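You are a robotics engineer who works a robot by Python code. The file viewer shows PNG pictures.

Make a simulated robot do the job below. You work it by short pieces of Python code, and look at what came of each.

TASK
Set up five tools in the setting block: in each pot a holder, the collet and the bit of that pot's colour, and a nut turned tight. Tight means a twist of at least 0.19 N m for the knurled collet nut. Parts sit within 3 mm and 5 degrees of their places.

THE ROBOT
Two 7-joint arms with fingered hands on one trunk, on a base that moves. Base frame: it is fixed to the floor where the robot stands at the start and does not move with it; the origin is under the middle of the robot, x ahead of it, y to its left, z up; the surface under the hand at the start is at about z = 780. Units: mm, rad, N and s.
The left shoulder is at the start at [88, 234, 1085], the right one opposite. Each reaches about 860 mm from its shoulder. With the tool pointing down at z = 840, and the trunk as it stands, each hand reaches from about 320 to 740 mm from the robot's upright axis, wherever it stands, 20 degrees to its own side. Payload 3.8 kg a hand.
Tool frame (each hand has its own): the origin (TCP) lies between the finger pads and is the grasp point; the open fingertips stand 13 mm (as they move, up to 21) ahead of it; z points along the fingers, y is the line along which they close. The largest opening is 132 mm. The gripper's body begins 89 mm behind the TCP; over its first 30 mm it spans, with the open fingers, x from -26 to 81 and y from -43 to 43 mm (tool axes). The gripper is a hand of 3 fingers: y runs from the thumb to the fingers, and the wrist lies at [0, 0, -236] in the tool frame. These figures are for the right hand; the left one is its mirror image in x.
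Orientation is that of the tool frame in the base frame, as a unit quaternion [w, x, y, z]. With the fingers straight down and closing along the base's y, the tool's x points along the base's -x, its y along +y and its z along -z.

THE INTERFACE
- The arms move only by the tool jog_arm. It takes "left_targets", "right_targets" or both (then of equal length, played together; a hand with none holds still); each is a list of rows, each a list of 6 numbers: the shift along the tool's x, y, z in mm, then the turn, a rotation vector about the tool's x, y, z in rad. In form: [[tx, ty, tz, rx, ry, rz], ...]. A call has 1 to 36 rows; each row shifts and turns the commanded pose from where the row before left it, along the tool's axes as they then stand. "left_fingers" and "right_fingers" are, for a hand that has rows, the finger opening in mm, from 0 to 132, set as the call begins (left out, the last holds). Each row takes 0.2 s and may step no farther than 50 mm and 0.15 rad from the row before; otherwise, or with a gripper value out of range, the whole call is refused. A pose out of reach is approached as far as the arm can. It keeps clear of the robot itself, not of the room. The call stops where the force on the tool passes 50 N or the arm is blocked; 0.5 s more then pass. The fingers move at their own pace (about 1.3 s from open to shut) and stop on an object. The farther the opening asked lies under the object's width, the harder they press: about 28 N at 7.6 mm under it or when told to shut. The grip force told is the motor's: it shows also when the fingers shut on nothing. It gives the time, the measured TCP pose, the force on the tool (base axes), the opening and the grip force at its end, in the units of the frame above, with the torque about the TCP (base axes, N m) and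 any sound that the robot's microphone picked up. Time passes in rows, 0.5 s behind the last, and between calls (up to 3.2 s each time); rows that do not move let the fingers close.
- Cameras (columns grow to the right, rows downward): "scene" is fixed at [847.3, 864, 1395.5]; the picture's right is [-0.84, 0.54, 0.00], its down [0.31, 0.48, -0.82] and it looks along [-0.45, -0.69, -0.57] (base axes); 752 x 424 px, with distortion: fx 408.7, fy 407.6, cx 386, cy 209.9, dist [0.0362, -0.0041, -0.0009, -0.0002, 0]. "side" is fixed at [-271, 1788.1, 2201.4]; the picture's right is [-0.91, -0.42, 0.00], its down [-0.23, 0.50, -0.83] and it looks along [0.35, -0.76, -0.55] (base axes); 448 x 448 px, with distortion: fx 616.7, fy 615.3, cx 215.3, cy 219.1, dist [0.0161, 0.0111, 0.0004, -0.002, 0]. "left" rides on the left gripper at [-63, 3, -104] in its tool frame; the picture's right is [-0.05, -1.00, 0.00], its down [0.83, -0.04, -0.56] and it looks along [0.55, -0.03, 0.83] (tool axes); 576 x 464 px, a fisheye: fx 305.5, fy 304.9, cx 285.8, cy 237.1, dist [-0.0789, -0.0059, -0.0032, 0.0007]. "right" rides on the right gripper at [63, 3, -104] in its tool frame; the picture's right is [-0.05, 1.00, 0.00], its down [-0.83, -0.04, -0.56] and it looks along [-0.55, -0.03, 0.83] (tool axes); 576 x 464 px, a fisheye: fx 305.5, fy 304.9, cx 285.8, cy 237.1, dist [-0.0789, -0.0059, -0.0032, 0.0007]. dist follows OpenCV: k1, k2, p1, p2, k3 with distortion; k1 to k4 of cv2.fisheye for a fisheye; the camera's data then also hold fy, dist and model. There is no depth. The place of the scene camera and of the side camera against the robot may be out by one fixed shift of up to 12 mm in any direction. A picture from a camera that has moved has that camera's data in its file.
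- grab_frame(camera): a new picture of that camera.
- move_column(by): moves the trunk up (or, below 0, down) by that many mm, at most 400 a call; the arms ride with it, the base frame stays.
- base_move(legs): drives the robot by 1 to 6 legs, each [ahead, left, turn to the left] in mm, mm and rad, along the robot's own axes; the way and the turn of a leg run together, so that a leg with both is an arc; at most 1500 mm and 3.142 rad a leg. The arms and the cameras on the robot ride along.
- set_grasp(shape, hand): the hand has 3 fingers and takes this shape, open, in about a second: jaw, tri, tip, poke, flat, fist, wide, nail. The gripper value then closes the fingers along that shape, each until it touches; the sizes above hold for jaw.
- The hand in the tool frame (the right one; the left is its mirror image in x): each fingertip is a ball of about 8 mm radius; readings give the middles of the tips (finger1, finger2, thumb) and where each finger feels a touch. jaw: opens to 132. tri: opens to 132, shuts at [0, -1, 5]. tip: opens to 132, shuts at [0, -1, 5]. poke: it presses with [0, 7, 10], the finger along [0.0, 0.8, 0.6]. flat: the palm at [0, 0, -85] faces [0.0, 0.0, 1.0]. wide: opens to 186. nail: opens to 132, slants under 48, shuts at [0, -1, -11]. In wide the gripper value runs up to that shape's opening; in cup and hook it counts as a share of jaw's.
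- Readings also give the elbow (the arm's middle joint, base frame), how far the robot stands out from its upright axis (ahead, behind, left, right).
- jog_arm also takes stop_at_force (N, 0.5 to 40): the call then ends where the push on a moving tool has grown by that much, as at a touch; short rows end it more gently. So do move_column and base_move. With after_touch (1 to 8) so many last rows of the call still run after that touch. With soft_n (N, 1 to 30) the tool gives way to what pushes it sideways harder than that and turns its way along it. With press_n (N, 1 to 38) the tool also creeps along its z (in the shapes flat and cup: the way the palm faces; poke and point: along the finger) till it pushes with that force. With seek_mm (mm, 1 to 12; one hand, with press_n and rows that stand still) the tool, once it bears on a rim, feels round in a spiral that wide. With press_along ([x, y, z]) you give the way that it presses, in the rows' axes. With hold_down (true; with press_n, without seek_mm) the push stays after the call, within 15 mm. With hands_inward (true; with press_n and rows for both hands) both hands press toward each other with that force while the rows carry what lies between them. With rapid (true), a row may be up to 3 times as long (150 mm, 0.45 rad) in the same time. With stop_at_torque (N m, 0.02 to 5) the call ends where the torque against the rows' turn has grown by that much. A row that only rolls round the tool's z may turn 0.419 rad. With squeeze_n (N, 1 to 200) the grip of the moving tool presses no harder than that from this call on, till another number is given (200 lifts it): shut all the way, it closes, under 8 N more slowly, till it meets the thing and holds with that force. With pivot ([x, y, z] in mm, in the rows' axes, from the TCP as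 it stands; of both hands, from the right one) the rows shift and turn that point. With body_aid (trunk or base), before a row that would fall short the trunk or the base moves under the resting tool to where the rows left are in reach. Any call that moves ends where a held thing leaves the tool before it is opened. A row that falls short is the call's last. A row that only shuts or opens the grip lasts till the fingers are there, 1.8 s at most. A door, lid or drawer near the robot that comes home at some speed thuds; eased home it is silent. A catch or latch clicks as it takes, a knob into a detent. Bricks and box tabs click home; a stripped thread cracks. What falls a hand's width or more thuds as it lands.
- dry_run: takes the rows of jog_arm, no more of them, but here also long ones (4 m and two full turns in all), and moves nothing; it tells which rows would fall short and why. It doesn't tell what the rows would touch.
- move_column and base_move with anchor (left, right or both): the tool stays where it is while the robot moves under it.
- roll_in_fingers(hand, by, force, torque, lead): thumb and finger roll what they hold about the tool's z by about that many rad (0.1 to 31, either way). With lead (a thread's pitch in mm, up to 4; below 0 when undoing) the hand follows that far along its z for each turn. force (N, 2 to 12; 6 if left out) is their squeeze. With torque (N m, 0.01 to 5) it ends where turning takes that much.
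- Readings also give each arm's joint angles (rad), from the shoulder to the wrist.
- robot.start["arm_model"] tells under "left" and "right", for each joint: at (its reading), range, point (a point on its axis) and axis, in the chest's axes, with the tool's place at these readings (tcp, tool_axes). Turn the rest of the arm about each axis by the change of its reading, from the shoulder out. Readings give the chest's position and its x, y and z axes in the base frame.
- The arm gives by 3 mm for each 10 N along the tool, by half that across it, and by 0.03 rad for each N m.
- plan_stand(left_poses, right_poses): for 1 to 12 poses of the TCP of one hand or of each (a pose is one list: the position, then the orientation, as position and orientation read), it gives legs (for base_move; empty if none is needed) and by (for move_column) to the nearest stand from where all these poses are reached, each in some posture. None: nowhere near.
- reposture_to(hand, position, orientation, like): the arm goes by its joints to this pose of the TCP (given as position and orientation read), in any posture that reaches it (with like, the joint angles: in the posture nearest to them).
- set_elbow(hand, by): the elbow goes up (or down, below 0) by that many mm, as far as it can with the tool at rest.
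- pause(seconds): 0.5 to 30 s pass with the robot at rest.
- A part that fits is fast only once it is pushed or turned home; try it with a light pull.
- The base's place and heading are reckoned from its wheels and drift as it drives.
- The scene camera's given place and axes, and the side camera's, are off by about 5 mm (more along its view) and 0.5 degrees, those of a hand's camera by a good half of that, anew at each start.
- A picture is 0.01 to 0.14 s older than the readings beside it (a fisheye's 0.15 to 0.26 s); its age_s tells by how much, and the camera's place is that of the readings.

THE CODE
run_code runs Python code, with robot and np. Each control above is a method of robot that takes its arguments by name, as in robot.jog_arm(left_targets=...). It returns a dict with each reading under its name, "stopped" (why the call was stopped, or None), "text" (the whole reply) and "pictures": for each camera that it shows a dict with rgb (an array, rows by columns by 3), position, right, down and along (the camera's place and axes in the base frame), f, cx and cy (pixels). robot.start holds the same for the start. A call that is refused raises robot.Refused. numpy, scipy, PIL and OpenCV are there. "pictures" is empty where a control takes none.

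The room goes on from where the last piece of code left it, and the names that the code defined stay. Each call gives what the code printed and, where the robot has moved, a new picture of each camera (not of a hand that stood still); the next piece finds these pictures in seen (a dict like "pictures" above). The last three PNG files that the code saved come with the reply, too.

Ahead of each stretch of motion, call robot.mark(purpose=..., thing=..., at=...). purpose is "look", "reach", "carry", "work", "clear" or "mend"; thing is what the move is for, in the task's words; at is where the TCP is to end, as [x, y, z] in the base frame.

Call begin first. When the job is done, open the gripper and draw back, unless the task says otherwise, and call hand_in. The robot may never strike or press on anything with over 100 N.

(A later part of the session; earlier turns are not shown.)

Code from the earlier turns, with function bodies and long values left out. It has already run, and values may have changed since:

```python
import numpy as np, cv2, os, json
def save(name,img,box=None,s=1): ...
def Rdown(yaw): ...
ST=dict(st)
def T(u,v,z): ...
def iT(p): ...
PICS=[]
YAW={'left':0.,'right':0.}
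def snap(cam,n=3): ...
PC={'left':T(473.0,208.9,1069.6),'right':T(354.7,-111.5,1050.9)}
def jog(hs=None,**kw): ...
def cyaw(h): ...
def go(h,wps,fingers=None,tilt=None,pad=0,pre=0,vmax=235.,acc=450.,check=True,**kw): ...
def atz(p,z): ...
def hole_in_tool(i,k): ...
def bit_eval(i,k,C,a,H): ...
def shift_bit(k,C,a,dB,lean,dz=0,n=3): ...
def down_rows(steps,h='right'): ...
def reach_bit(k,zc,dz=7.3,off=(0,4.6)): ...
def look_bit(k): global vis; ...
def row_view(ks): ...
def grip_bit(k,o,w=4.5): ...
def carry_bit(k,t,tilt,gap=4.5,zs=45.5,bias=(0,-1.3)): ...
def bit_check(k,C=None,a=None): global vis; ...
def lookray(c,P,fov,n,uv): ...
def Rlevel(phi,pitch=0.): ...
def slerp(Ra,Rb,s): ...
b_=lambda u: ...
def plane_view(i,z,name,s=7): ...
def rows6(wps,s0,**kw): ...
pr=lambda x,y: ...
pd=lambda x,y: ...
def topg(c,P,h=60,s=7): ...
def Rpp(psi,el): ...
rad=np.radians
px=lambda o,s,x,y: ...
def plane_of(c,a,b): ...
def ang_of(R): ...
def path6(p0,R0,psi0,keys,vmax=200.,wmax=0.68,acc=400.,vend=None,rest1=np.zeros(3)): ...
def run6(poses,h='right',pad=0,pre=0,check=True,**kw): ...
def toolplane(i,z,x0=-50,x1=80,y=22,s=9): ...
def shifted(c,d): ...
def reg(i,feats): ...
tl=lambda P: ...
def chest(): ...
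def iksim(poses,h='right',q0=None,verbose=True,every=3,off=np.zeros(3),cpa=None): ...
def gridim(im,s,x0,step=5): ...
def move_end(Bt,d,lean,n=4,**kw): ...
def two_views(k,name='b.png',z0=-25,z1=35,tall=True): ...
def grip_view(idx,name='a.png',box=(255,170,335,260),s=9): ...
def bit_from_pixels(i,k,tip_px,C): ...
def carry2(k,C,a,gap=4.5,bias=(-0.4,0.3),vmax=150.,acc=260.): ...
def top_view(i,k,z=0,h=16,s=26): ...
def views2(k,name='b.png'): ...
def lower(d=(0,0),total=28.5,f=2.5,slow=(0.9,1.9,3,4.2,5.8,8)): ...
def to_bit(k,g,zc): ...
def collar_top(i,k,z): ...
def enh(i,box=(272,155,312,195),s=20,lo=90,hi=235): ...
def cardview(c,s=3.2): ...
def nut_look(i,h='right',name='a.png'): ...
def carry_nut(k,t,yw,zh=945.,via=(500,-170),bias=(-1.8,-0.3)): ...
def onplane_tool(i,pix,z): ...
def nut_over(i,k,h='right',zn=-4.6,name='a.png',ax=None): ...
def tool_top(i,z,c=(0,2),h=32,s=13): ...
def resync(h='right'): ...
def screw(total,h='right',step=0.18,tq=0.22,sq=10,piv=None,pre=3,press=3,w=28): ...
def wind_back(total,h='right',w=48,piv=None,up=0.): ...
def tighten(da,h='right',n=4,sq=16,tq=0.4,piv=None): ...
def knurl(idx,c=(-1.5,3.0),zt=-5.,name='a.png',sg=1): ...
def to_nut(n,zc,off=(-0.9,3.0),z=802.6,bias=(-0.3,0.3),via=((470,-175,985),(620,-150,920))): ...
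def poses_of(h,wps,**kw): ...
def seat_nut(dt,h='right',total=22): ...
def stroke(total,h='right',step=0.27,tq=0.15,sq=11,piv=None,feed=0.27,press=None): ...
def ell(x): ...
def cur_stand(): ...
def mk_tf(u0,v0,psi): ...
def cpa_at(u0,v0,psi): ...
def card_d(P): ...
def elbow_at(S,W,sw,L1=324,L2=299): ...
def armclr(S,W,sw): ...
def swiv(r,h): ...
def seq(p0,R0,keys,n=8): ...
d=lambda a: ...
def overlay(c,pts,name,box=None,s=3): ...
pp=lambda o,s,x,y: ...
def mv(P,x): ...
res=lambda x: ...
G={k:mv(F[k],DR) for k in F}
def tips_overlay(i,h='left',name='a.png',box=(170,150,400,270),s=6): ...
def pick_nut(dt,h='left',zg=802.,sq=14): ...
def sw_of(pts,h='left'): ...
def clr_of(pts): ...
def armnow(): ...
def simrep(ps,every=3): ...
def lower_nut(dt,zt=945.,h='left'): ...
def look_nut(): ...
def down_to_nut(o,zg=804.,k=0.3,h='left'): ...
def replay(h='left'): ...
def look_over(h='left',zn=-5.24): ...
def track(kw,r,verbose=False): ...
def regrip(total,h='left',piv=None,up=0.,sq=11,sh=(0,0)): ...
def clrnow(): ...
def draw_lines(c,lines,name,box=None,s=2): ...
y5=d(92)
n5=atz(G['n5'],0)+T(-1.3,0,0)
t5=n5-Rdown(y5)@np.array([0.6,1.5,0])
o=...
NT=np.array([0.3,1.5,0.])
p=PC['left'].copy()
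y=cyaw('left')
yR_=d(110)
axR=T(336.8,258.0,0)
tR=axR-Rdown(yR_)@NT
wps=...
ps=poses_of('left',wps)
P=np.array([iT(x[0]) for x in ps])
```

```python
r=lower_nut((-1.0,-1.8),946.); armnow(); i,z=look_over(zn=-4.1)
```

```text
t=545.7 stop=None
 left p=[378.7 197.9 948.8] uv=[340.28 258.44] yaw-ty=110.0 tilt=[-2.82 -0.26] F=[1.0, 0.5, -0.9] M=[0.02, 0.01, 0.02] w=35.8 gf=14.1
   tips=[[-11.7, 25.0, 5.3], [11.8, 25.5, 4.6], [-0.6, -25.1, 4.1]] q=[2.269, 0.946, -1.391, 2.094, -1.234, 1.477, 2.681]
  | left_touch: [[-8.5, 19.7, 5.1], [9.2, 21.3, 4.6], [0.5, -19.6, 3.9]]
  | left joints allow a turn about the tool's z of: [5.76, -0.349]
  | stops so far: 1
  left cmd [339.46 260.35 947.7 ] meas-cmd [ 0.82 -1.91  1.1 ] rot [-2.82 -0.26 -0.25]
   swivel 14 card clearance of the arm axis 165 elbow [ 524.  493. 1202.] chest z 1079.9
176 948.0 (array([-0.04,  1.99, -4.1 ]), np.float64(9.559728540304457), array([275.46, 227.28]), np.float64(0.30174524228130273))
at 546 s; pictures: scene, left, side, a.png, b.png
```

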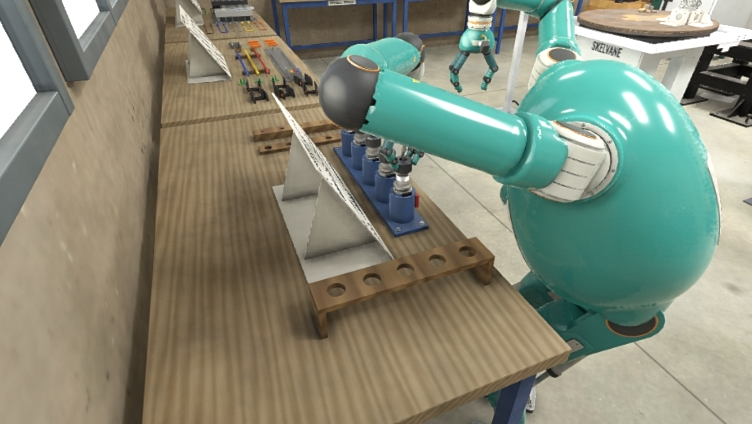

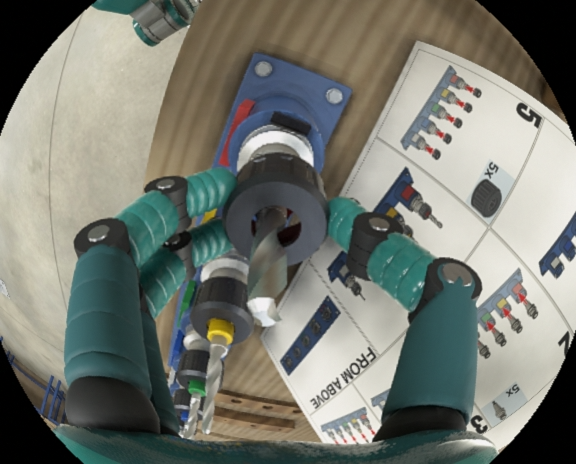

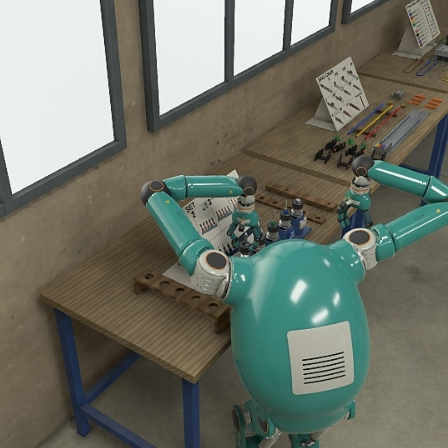

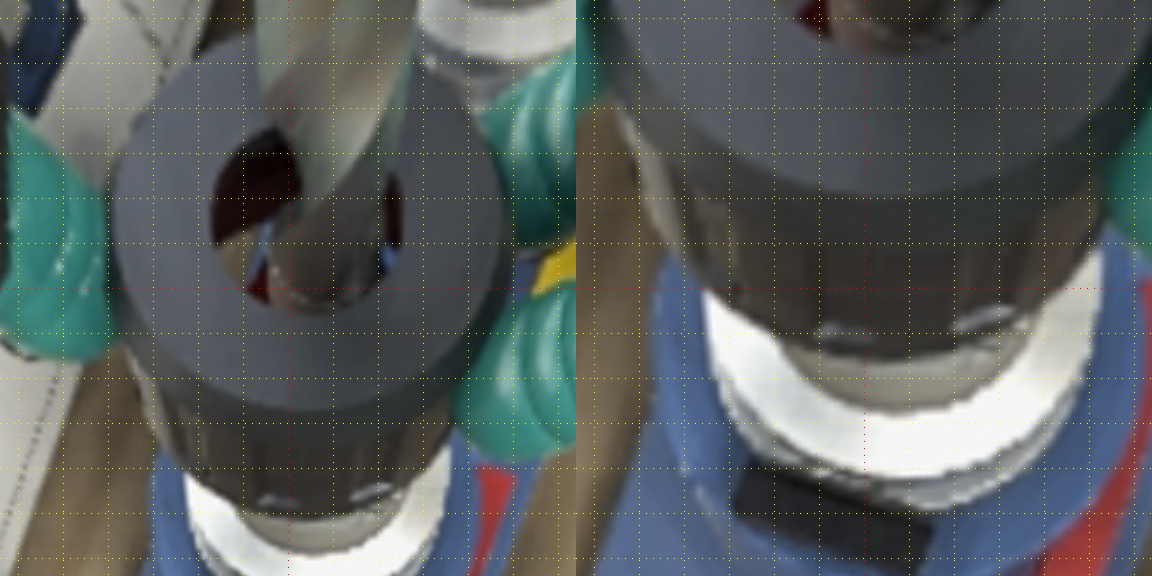

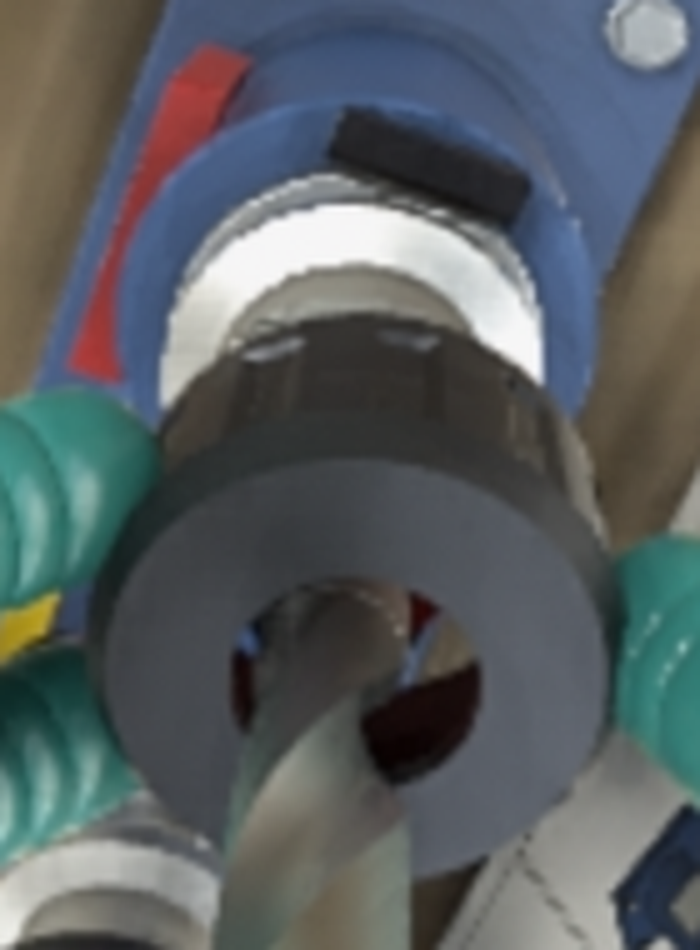

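```python
r=seat_nut((0.6,2.2),'left',total=24); armnow(); i,z=look_over(zn=-4.1)
```

```text
t=548.7 stop=stopped in row 12 (left hand): the force on the tool changed by as much as was asked; the commanded pose now lies on the row's line, as far along as the tool got
 left p=[377.  196.5 930.6] uv=[338.84 256.77] yaw-ty=109.9 tilt=[-4.35  1.03] F=[0.5, 0.0, 0.3] M=[0.02, 0.01, 0.01] w=35.7 gf=14.3
   tips=[[-11.7, 25.0, 5.3], [11.8, 25.5, 4.6], [-0.6, -25.1, 4.1]] q=[2.239, 0.93, -1.41, 2.105, -1.276, 1.452, 2.697]
  | left_touch: [[-8.6, 19.8, 4.7], [8.6, 21.6, 4.7], [1.3, -19.0, 4.4]]
  | left joints allow a turn about the tool's z of: [5.76, -0.349]
  | stops so far: 1
  | stopped in row 12 (left hand): the force on the tool changed by as much as was asked; the commanded pose now lies on the row's line, as far along as the tool got
  left cmd [337.59 259.03 930.6 ] meas-cmd [ 1.24 -2.26  0.  ] rot [-4.35  1.02  1.28]
   swivel 14 card clearance of the arm axis 154 elbow [ 526.  488. 1192.] chest z 1079.9
177 930.8 (array([ 0.25,  1.89, -4.1 ]), np.float64(9.63833852441311), array([275.7 , 227.93]), np.float64(0.2314460726059164))
at 549 s; pictures: scene, left, side, a.png, b.png
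```

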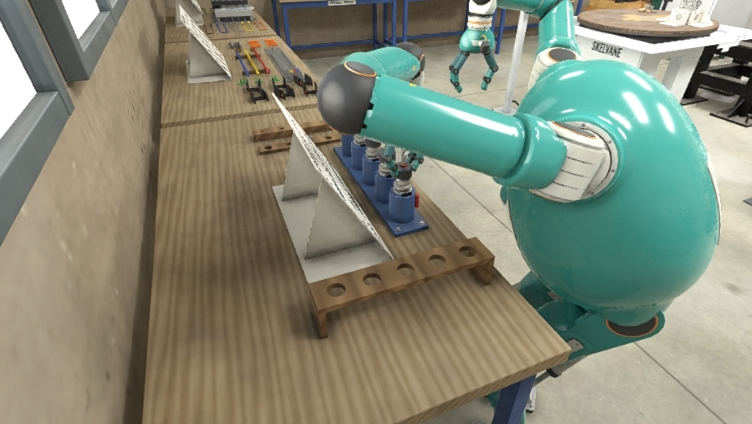

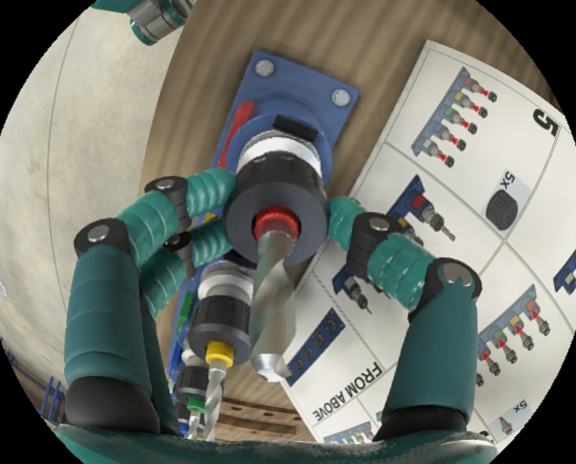

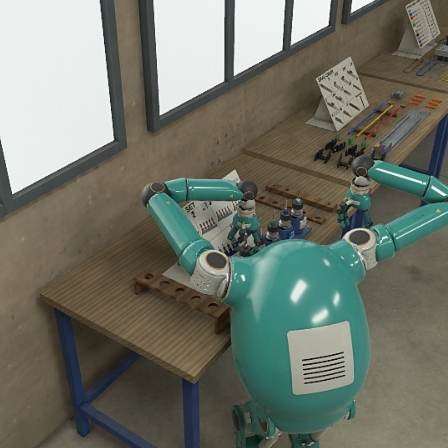

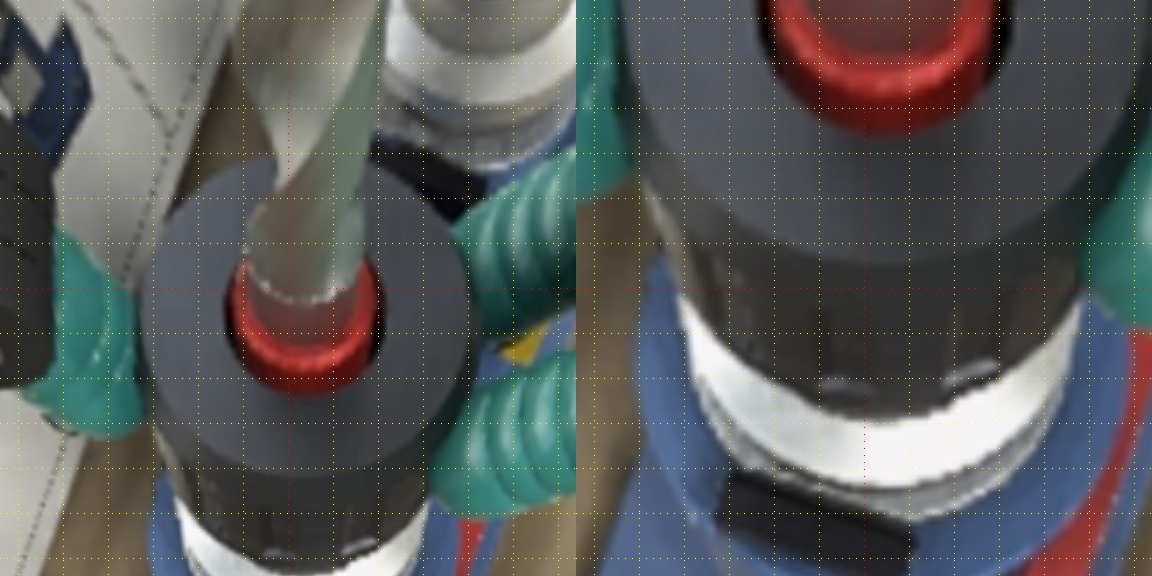

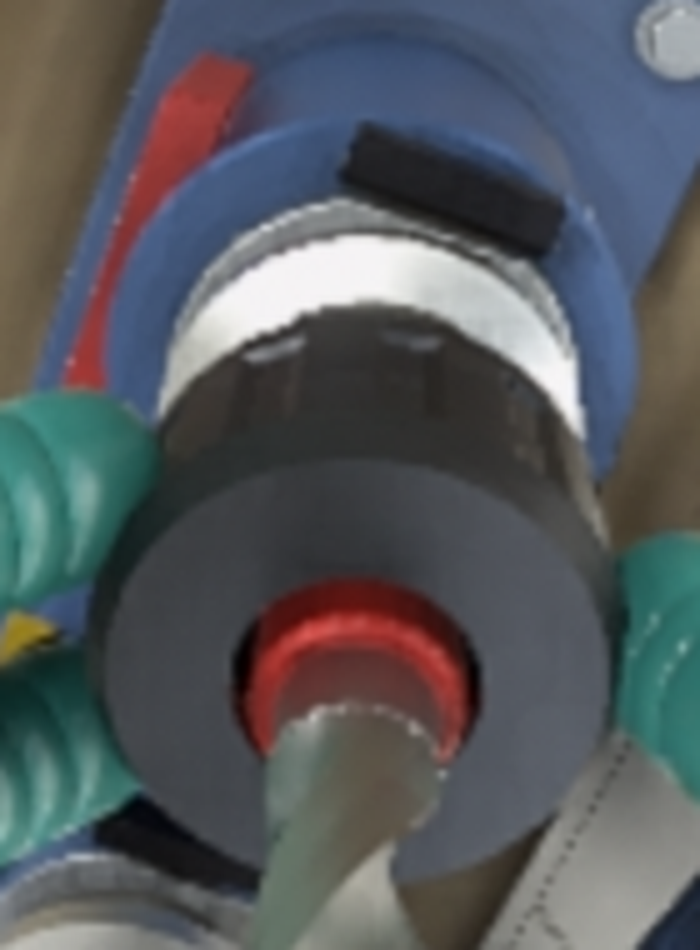

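```python
piv=[0.5,1.3,0.]
robot.mark(purpose='work',thing='nut on the red holder',at=[float(a) for a in atz(ST['left_position'],926)])
r=stroke(4.9,'left',step=0.22,piv=piv,press=3); armnow(); i,z=look_over(zn=-4.5)
```

```text
t=553.9 stop=None
 left p=[374.  197.8 929.2] uv=[335.66 257.55] yaw-ty=189.1 tilt=[0. 0.] F=[-0.1, -0.2, 1.9] M=[-0.04, -0.02, 0.01] w=35.4 gf=11.3
   tips=[[-11.7, 25.0, 5.3], [11.8, 25.5, 4.6], [0.2, -26.2, 4.2]] q=[1.897, 0.806, -1.0, 2.101, -1.431, 1.794, -2.122]
  | left_touch: [[-9.4, 19.3, 5.1], [8.7, 21.3, 4.7], [0.6, -20.1, 4.5]]
  | left joints allow a turn about the tool's z of: [0.873, -5.236]
  | stops so far: 1
  left cmd [335.84 259.32 929.2 ] meas-cmd [-0.18 -1.77  0.  ] rot [-0.   -0.    3.45]
   >>> q7 went -4.82 twist 0.01
   swivel -8 card clearance of the arm axis 77 elbow [ 536.  468. 1095.] chest z 1079.9
178 929.0 (array([-0.26,  1.6 , -4.5 ]), np.float64(9.587535780306283), array([276.48, 227.38]), np.float64(0.2951721988219998))
at 554 s; pictures: scene, left, side, a.png, b.png
```

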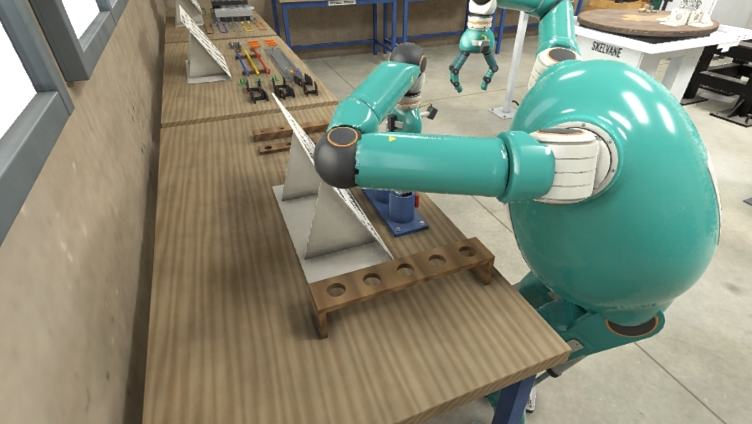

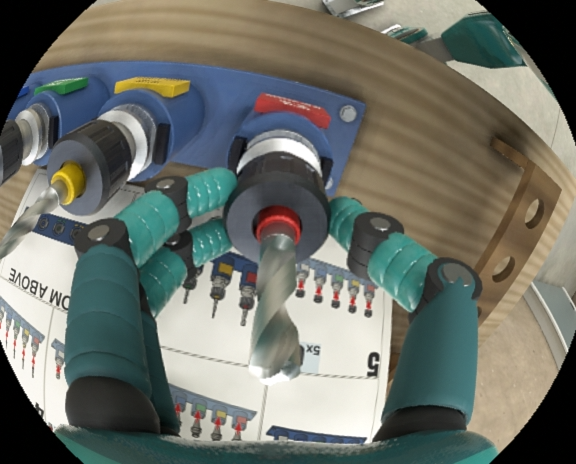

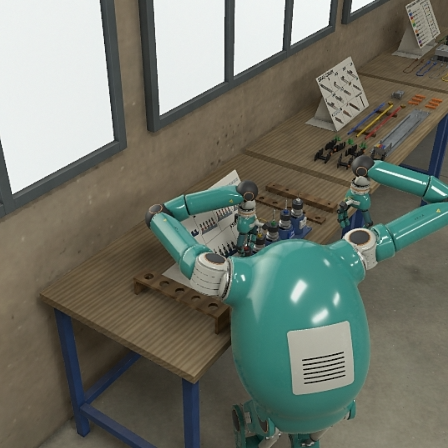

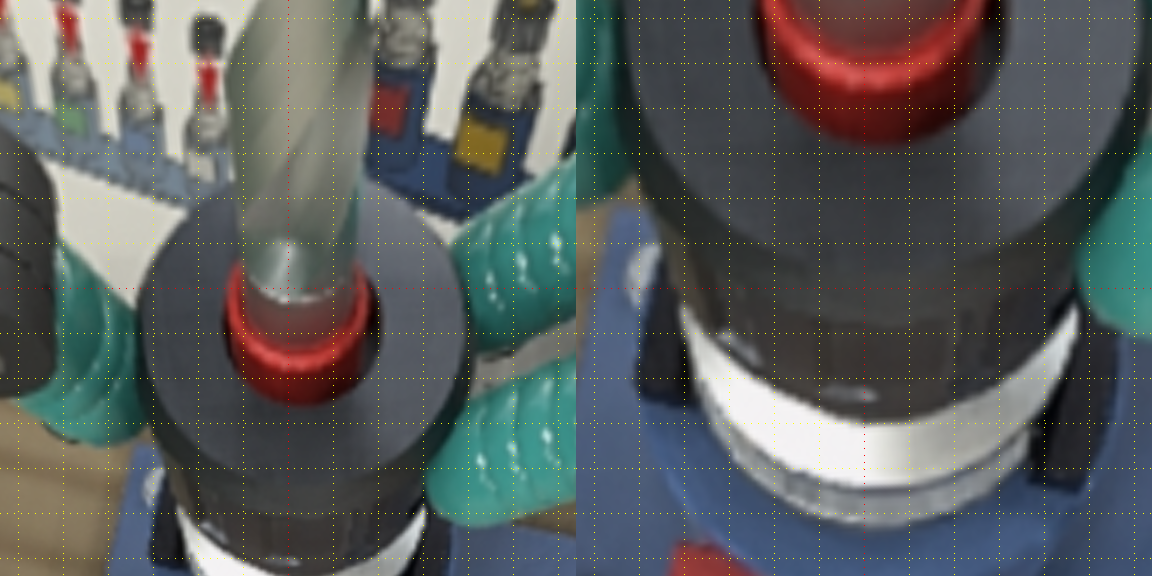

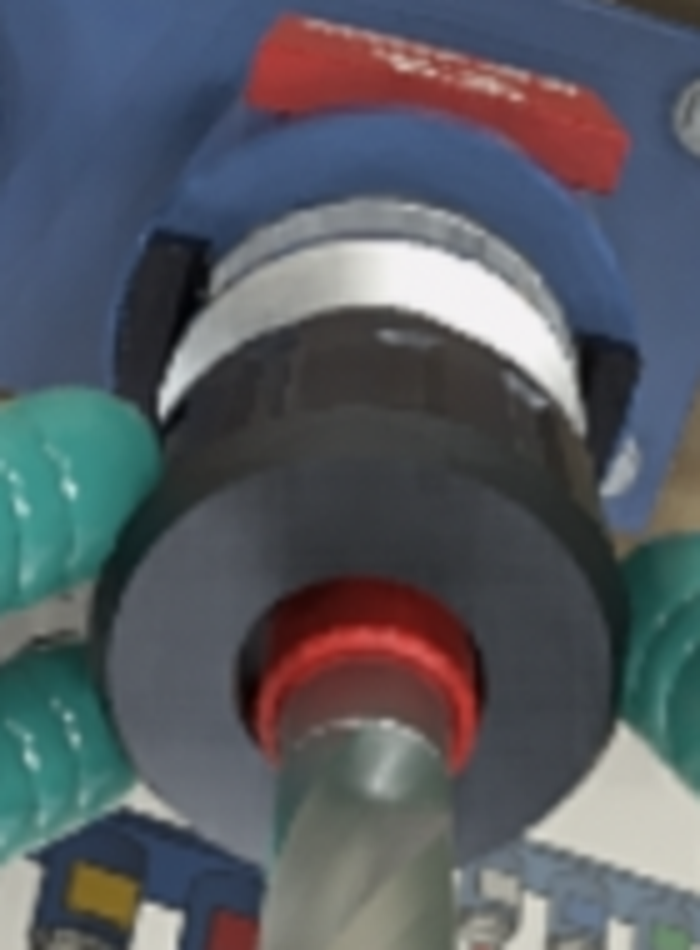

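```python
NZ=[933.6]
r=regrip(4.95,'left',piv=piv,up=1.0); armnow()
assert 33<r['left_grip_width']<38 and not r['stopped']
r=stroke(4.95,'left',piv=piv,feed=0.24); armnow(); NZ[0]-=1.2
if not r['stopped'] and abs(r['left_moment'][2])<0.12 and clrnow()>68:
    r=regrip(4.95,'left',piv=piv,up=0.5); armnow()
    assert 33<r['left_grip_width']<38 and not r['stopped']
    r=stroke(4.95,'left',piv=piv,feed=0.23); armnow(); NZ[0]-=1.2
i,z=look_over(zn=-3.5)
```

```text
t=558.2 stop=None
 left p=[375.4 196.7 928.3] uv=[337.22 256.7 ] yaw-ty=112.7 tilt=[0. 0.] F=[0.2, -0.5, 1.3] M=[0.02, 0.01, -0.01] w=48.3 gf=0.0
   tips=[[-11.0, 32.5, 5.0], [12.3, 32.6, 5.1], [0.6, -32.6, 4.1]] q=[2.218, 0.922, -1.405, 2.105, -1.292, 1.459, 2.752]
  | left joints allow a turn about the tool's z of: [5.76, -0.698]
  | stops so far: 1
  left cmd [337.55 259.09 930.2 ] meas-cmd [-0.32 -2.38 -1.9 ] rot [-0.    0.    2.88]
   nut in tool [-0.91  2.23 -5.3 ] 9.54
t=559.3 stop=None
 left p=[375.9 195.3 929.6] uv=[337.95 255.4 ] yaw-ty=112.7 tilt=[0. 0.] F=[-0.4, 0.5, -0.1] M=[-0.03, 0.03, -0.03] w=35.5 gf=10.1
   tips=[[-11.8, 26.2, 4.8], [12.3, 26.3, 5.1], [-0.5, -26.7, 4.1]] q=[2.22, 0.923, -1.403, 2.105, -1.29, 1.461, 2.751]
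  | left_mean force: [-0.22, -0.08, 0.12]
  | left_touch: [[-7.8, 21.2, 5.2], [8.8, 19.9, 5.2], [-0.2, -18.7, 4.8]]
  | right_mean force: [-0.05, 0.03, -0.02]
  | left joints allow a turn about the tool's z of: [5.76, -0.698]
  | stops so far: 1
  left cmd [337.55 259.09 930.2 ] meas-cmd [ 0.4  -3.68 -0.6 ] rot [-0.    0.    2.88]
   swivel 13 card clearance of the arm axis 152 elbow [ 527.  487. 1191.] chest z 1082.2
t=563.8 stop=None
 left p=[374.5 197.3 928. ] uv=[336.24 257.14] yaw-ty=189.3 tilt=[-2.    0.01] F=[-1.5, 0.5, 1.3] M=[0.02, 0.0, 0.04] w=35.4 gf=11.2
   tips=[[-12.0, 25.3, 4.9], [11.5, 24.6, 4.8], [-0.5, -26.7, 4.1]] q=[1.941, 0.833, -1.059, 2.103, -1.412, 1.742, -2.129]
  | left_touch: [[-8.4, 20.8, 5.4], [9.4, 20.0, 5.1], [0.7, -19.2, 4.5]]
  | left joints allow a turn about the tool's z of: [0.873, -5.236]
  | stops so far: 1
  left cmd [335.84 259.32 929.01] meas-cmd [ 0.4  -2.18 -1.01] rot [-2.    0.01 -0.55]
   >>> q7 went -4.88 twist 0.04
   swivel -5 card clearance of the arm axis 88 elbow [ 536.  472. 1109.] chest z 1080.2
t=568.1 stop=None
 left p=[376.3 195.1 927.7] uv=[338.38 255.27] yaw-ty=113.0 tilt=[2.48 3.14] F=[0.6, -0.4, 0.3] M=[-0.01, 0.02, -0.01] w=47.8 gf=0.1
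   tips=[[-11.1, 31.7, 4.6], [12.1, 31.2, 5.0], [1.0, -32.6, 4.0]] q=[2.234, 0.923, -1.405, 2.105, -1.286, 1.459, 2.756]
  | left joints allow a turn about the tool's z of: [5.76, -0.698]
  | stops so far: 1
  left cmd [337.55 259.09 929.51] meas-cmd [ 0.83 -3.81 -1.81] rot [ 2.48  3.14 -1.5 ]
   nut in tool [-0.77  1.57 -4.7 ] 9.6
t=569.3 stop=None
 left p=[376.6 195.4 927.5] uv=[338.62 255.62] yaw-ty=112.7 tilt=[4.05 1.89] F=[0.5, 0.6, -0.7] M=[-0.06, -0.02, 0.02] w=36.3 gf=10.6
   tips=[[-11.8, 26.4, 4.9], [11.9, 26.0, 5.2], [-0.3, -26.5, 4.4]] q=[2.232, 0.923, -1.405, 2.105, -1.286, 1.461, 2.752]
  | left_mean force: [0.51, 0.2, 0.35]
  | left_touch: [[-10.7, 19.7, 5.0], [9.7, 21.0, 5.5], [1.1, -20.5, 3.7]]
  | right_mean force: [0.08, 0.11, -0.05]
  | left joints allow a turn about the tool's z of: [5.76, -0.698]
  | stops so far: 1
  left cmd [337.55 259.09 929.51] meas-cmd [ 1.08 -3.46 -2.01] rot [4.05 1.89 2.88]
   swivel 13 card clearance of the arm axis 151 elbow [ 527.  487. 1189.] chest z 1079.4
t=573.7 stop=None
 left p=[374.6 198.2 926. ] uv=[336.18 258.05] yaw-ty=189.2 tilt=[-3.98  4.02] F=[-0.4, 0.0, 0.7] M=[-0.02, 0.01, 0.05] w=35.6 gf=10.7
   tips=[[-11.8, 26.4, 4.9], [11.9, 26.0, 5.2], [-0.3, -26.5, 4.4]] q=[1.92, 0.822, -1.051, 2.107, -1.429, 1.751, -2.126]
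  | left_touch: [[-10.4, 19.8, 5.7], [10.6, 20.4, 5.0], [1.4, -19.8, 3.5]]
  | left joints allow a turn about the tool's z of: [0.873, -5.236]
  | stops so far: 1
  left cmd [335.84 259.32 928.37] meas-cmd [ 0.34 -1.28 -2.37] rot [-3.99  4.01  1.45]
   >>> q7 went -4.88 twist 0.05
   swivel -6 card clearance of the arm axis 85 elbow [ 537.  471. 1106.] chest z 1082.8
181 925.9 (array([ 0.33,  1.99, -3.5 ]), np.float64(9.72504234360698), array([275.48, 227.26]), np.float64(0.41863281612037545))
at 574 s; pictures: scene, left, side, a.png, b.png
```

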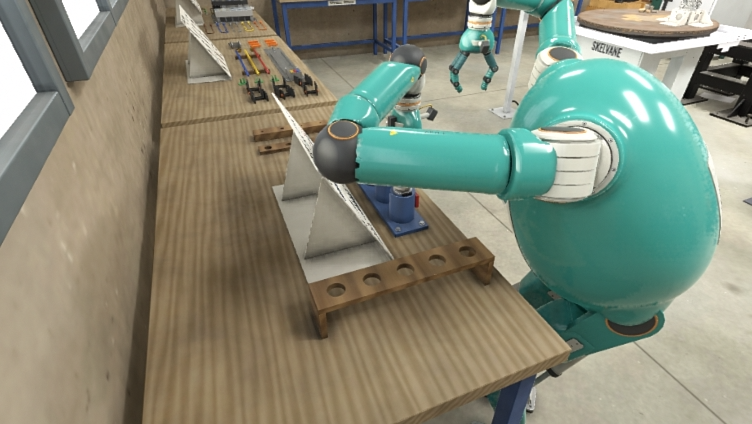

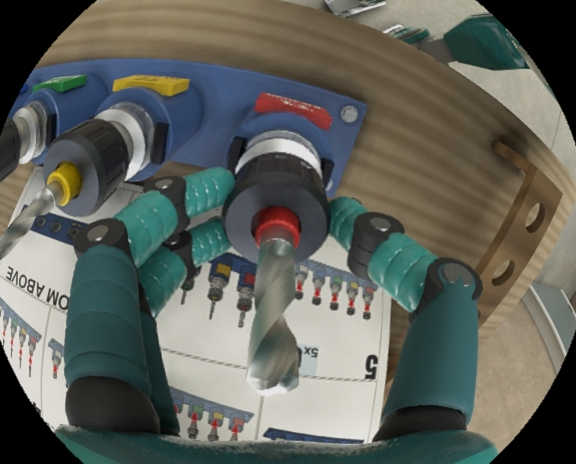

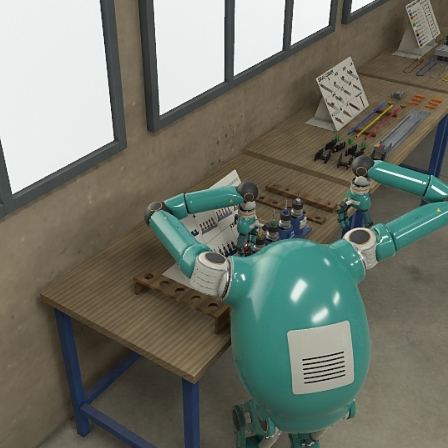

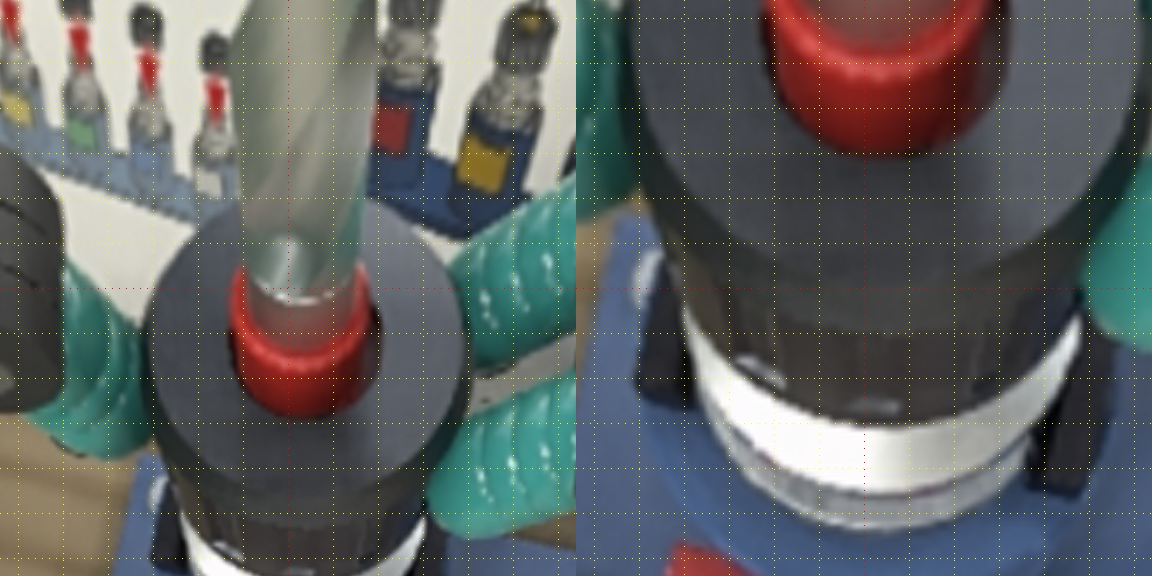

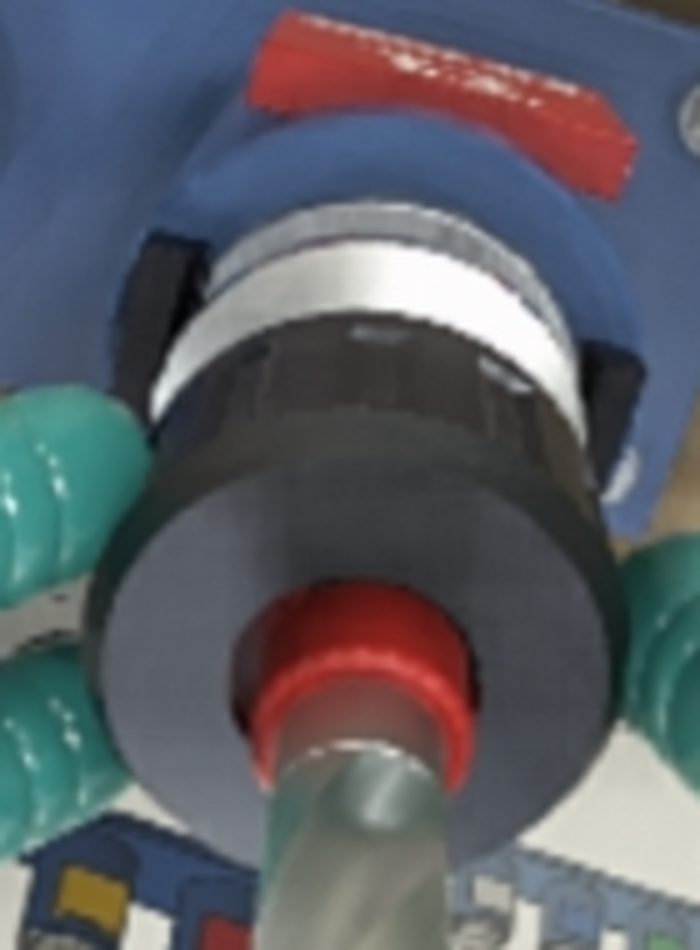

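```python
r=regrip(5.0,'left',piv=piv,up=0.6,sq=15); armnow()
assert 32<r['left_grip_width']<38 and not r['stopped']
r=stroke(4.8,'left',step=0.16,tq=0.16,sq=15,piv=piv,feed=0.2); armnow()
```

```text
t=578.1 stop=None
 left p=[376.5 197.8 927.3] uv=[338.13 257.97] yaw-ty=115.6 tilt=[4.   1.99] F=[1.2, -0.4, -0.5] M=[0.01, 0.0, 0.03] w=48.0 gf=0.0
   tips=[[-12.0, 31.6, 4.5], [11.3, 32.1, 4.7], [0.4, -33.0, 3.7]] q=[2.224, 0.923, -1.4, 2.11, -1.292, 1.463, 2.81]
  | left joints allow a turn about the tool's z of: [5.76, -0.175]
  | stops so far: 1
  left cmd [337.5  259.13 928.97] meas-cmd [ 0.63 -1.16 -1.67] rot [4.   1.99 1.67]
   nut in tool [-0.1   2.26 -3.9 ] 9.63
t=579.2 stop=None
 left p=[376.3 197.7 927.2] uv=[337.94 257.84] yaw-ty=115.5 tilt=[2.8  0.39] F=[0.1, -0.3, 0.5] M=[0.01, 0.02, 0.01] w=34.5 gf=11.1
   tips=[[-12.3, 24.8, 4.7], [12.1, 25.8, 4.7], [-0.1, -26.3, 5.0]] q=[2.224, 0.923, -1.4, 2.11, -1.292, 1.463, 2.805]
  | left_mean force: [-0.03, -0.09, 0.08]
  | left_touch: [[-7.4, 19.7, 4.9], [8.9, 21.6, 4.4], [-0.5, -18.9, 4.4]]
  | right_mean force: [0.1, 0.16, 0.28]
  | left joints allow a turn about the tool's z of: [5.76, -0.175]
  | stops so far: 1
  left cmd [337.5  259.13 928.97] meas-cmd [ 0.45 -1.3  -1.77] rot [2.8  0.4  4.47]
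   swivel 13 card clearance of the arm axis 149 elbow [ 528.  487. 1188.] chest z 1079.8
t=585.1 stop=stopped in row 27 (left hand): the torque grew by the amount asked; the commanded pose is now the measured one
 left p=[373.6 197.  925.8] uv=[335.4 256.7] yaw-ty=-112.9 tilt=[-1.75 -0.96] F=[-0.7, 0.6, -0.2] M=[-0.03, 0.03, -0.07] w=33.6 gf=15.1
   tips=[[-12.3, 24.8, 4.7], [11.4, 24.8, 4.8], [-0.2, -25.0, 4.1]] q=[1.976, 0.843, -1.107, 2.103, -1.401, 1.698, -1.122]
  | left_touch: [[-8.9, 19.9, 4.9], [9.1, 19.6, 5.2], [0.7, -18.6, 4.6]]
  | left joints allow a turn about the tool's z of: [1.92, -4.189]
  | stops so far: 1
  | stopped in row 27 (left hand): the torque grew by the amount asked; the commanded pose is now the measured one
  left cmd [335.4 256.7 925.8] meas-cmd [0. 0. 0.] rot [0. 0. 0.]
   >>> q7 went -3.93 twist -0.07
   swivel -2 card clearance of the arm axis 95 elbow [ 537.  474. 1121.] chest z 1081.7
at 585 s; pictures: scene, left, side
```

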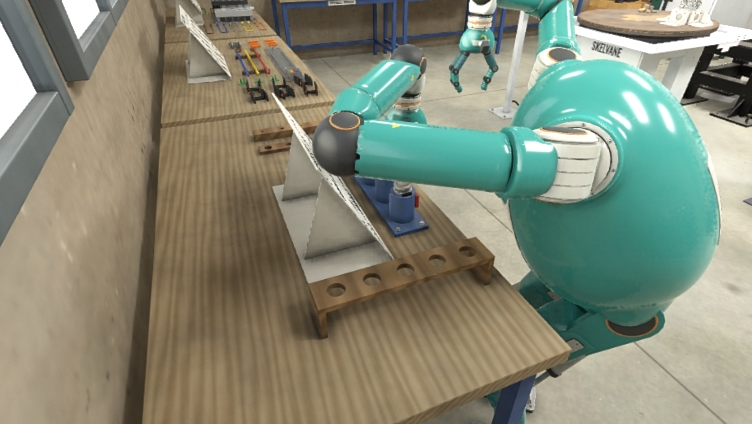

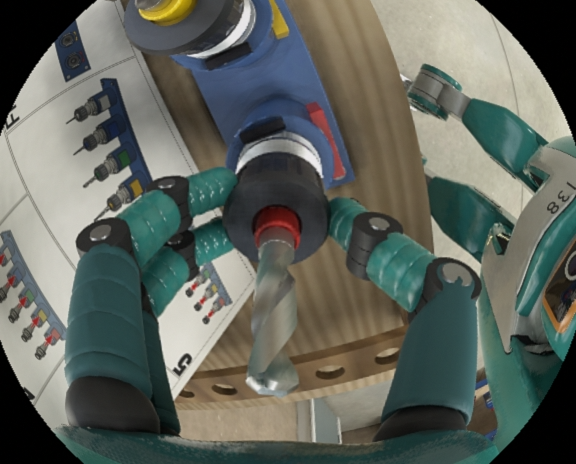

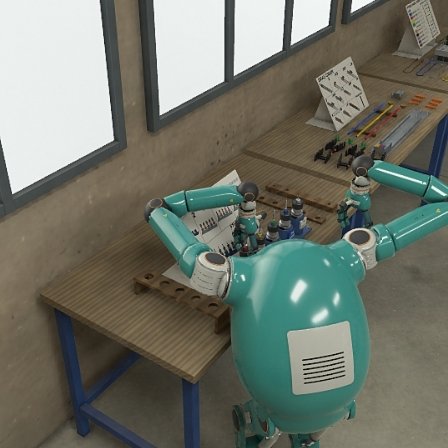

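```python
r=tighten(0.46,'left',n=7,sq=16,tq=0.52,piv=piv); armnow(); print([l for l in r['text'].split('\n') if 'sound' in l or 'heard' in l or 'crack' in l])
```

```text
t=587.9 stop=None
 left p=[375.6 198.1 925.8] uv=[337.19 258.12] yaw-ty=-138.7 tilt=[-1.92 -0.55] F=[5.6, 3.9, 0.9] M=[0.03, 0.0, 0.34] w=33.9 gf=16.3
   tips=[[-12.0, 25.6, 5.2], [11.9, 23.8, 5.3], [-0.6, -25.8, 4.9]] q=[1.948, 0.84, -1.073, 2.108, -1.414, 1.726, -1.569]
  | left_touch: [[-9.7, 21.1, 5.5], [7.8, 19.7, 5.2], [-1.3, -20.0, 4.4]]
  | left joints allow a turn about the tool's z of: [1.396, -4.712]
  | stops so far: 1
  left cmd [335.56 257.31 925.8 ] meas-cmd [1.62 0.81 0.  ] rot [ 0.07 -0.44 -9.71]
   >>> twist 0.34 []
   swivel -4 card clearance of the arm axis 91 elbow [ 538.  475. 1113.] chest z 1081.6
[]
at 588 s; pictures: scene, left, side
```

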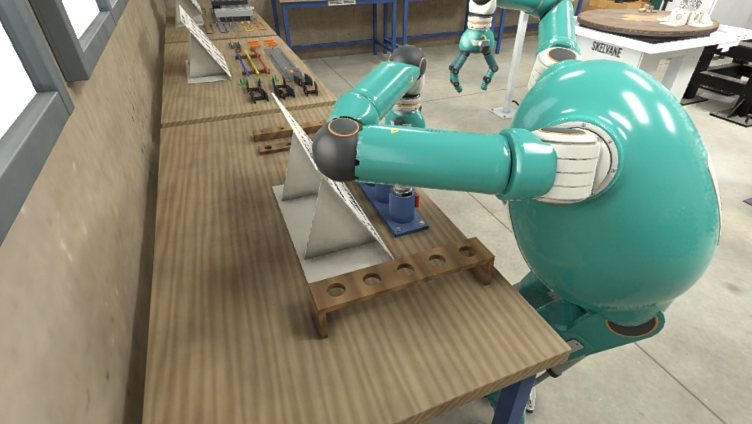

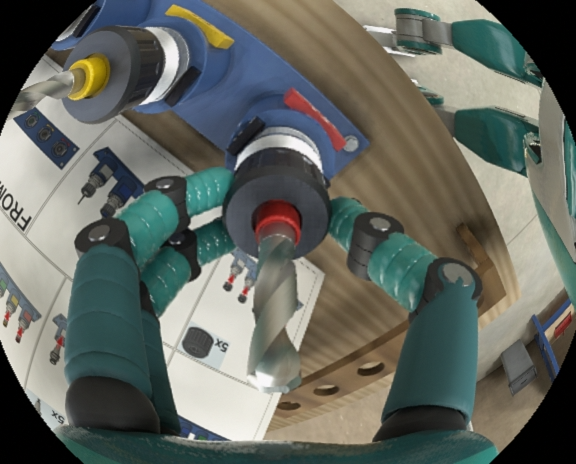

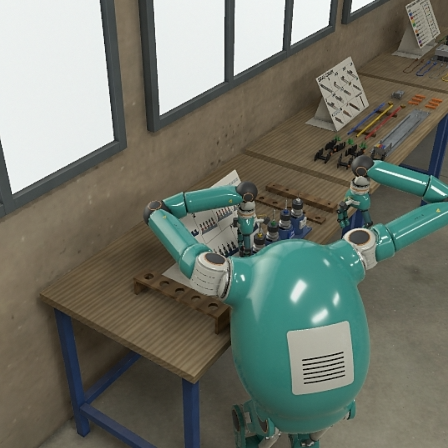

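```python
p=PC['left'].copy(); YAW['left']=d(-139); y=cyaw('left'); park=T(440,530,1035)
wps=[(atz(p,946),y,90,5),(atz(p,1036),y+rad(14),220,14),(T(375,380,1040),y+rad(40),235,60),(park,y+rad(70),235,0)]
ps=poses_of('left',wps); P=np.array([iT(x[0]) for x in ps]); print('TCP to card',card_d(P-np.array([0,9.5,0])).min()); simrep(ps,3)
robot.mark(purpose='clear',thing='nut on the red holder',at=[float(a) for a in park])
r=go('left',wps,fingers=56,pre=2); armnow()
iS=snap('scene',8); iD=snap('side',8); iR2=snap('right',6); iL2=snap('left',4)
save('a.png',PICS[iS]['rgb'],(315,90,445,245),8); save('b.png',np.ascontiguousarray(np.rot90(PICS[iR2]['rgb'][0:280,440:576])),None,5)
```

```text
TCP to card 136.29782610631327
0 [336. 257. 935.] [ 1.96  0.83 -1.07  2.1  -1.4   1.74 -1.58] sw -4 clr 93
3 [ 336.  257. 1021.] [ 2.14  0.86 -1.01  1.99 -1.2   1.82 -1.4 ] sw -2 clr 142
6 [ 354.  316. 1038.] [ 2.15  1.05 -0.96  2.13 -1.08  1.82 -1.17] sw -2 clr 182
9 [ 395.  427. 1038.] [ 2.07  1.5  -0.86  2.35 -0.93  1.8  -0.97] sw -3 clr 248
12 [ 437.  522. 1035.] [ 1.95  1.99 -0.83  2.4  -0.88  1.77 -1.08] sw -1 clr 276
13 [ 440.  530. 1035.] [ 1.94  2.03 -0.84  2.4  -0.88  1.77 -1.1 ] sw -1 clr 278
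t=593.2 stop=None
 left p=[ 523.3  448.9 1035.1] uv=[440.87 530.08] yaw-ty=-69.1 tilt=[ 4.36 -0.99] F=[0.1, -0.6, 0.2] M=[0.0, 0.0, 0.01] w=55.9 gf=0.0
   tips=[[-12.2, 36.0, 5.3], [12.4, 35.6, 5.3], [0.9, -36.5, 3.9]] q=[2.094, 2.025, -1.0, 2.405, -0.892, 1.78, -1.1]
  | left joints allow a turn about the tool's z of: [1.92, -4.538]
  | stops so far: 1
  left cmd [ 440.  530. 1035.] meas-cmd [0.87 0.08 0.1 ] rot [ 4.36 -1.   -2.69]
   swivel -2 card clearance of the arm axis 278 elbow [ 449.  819. 1191.] chest z 1081.9
at 593 s; pictures: scene, left, side, a.png, b.png
```

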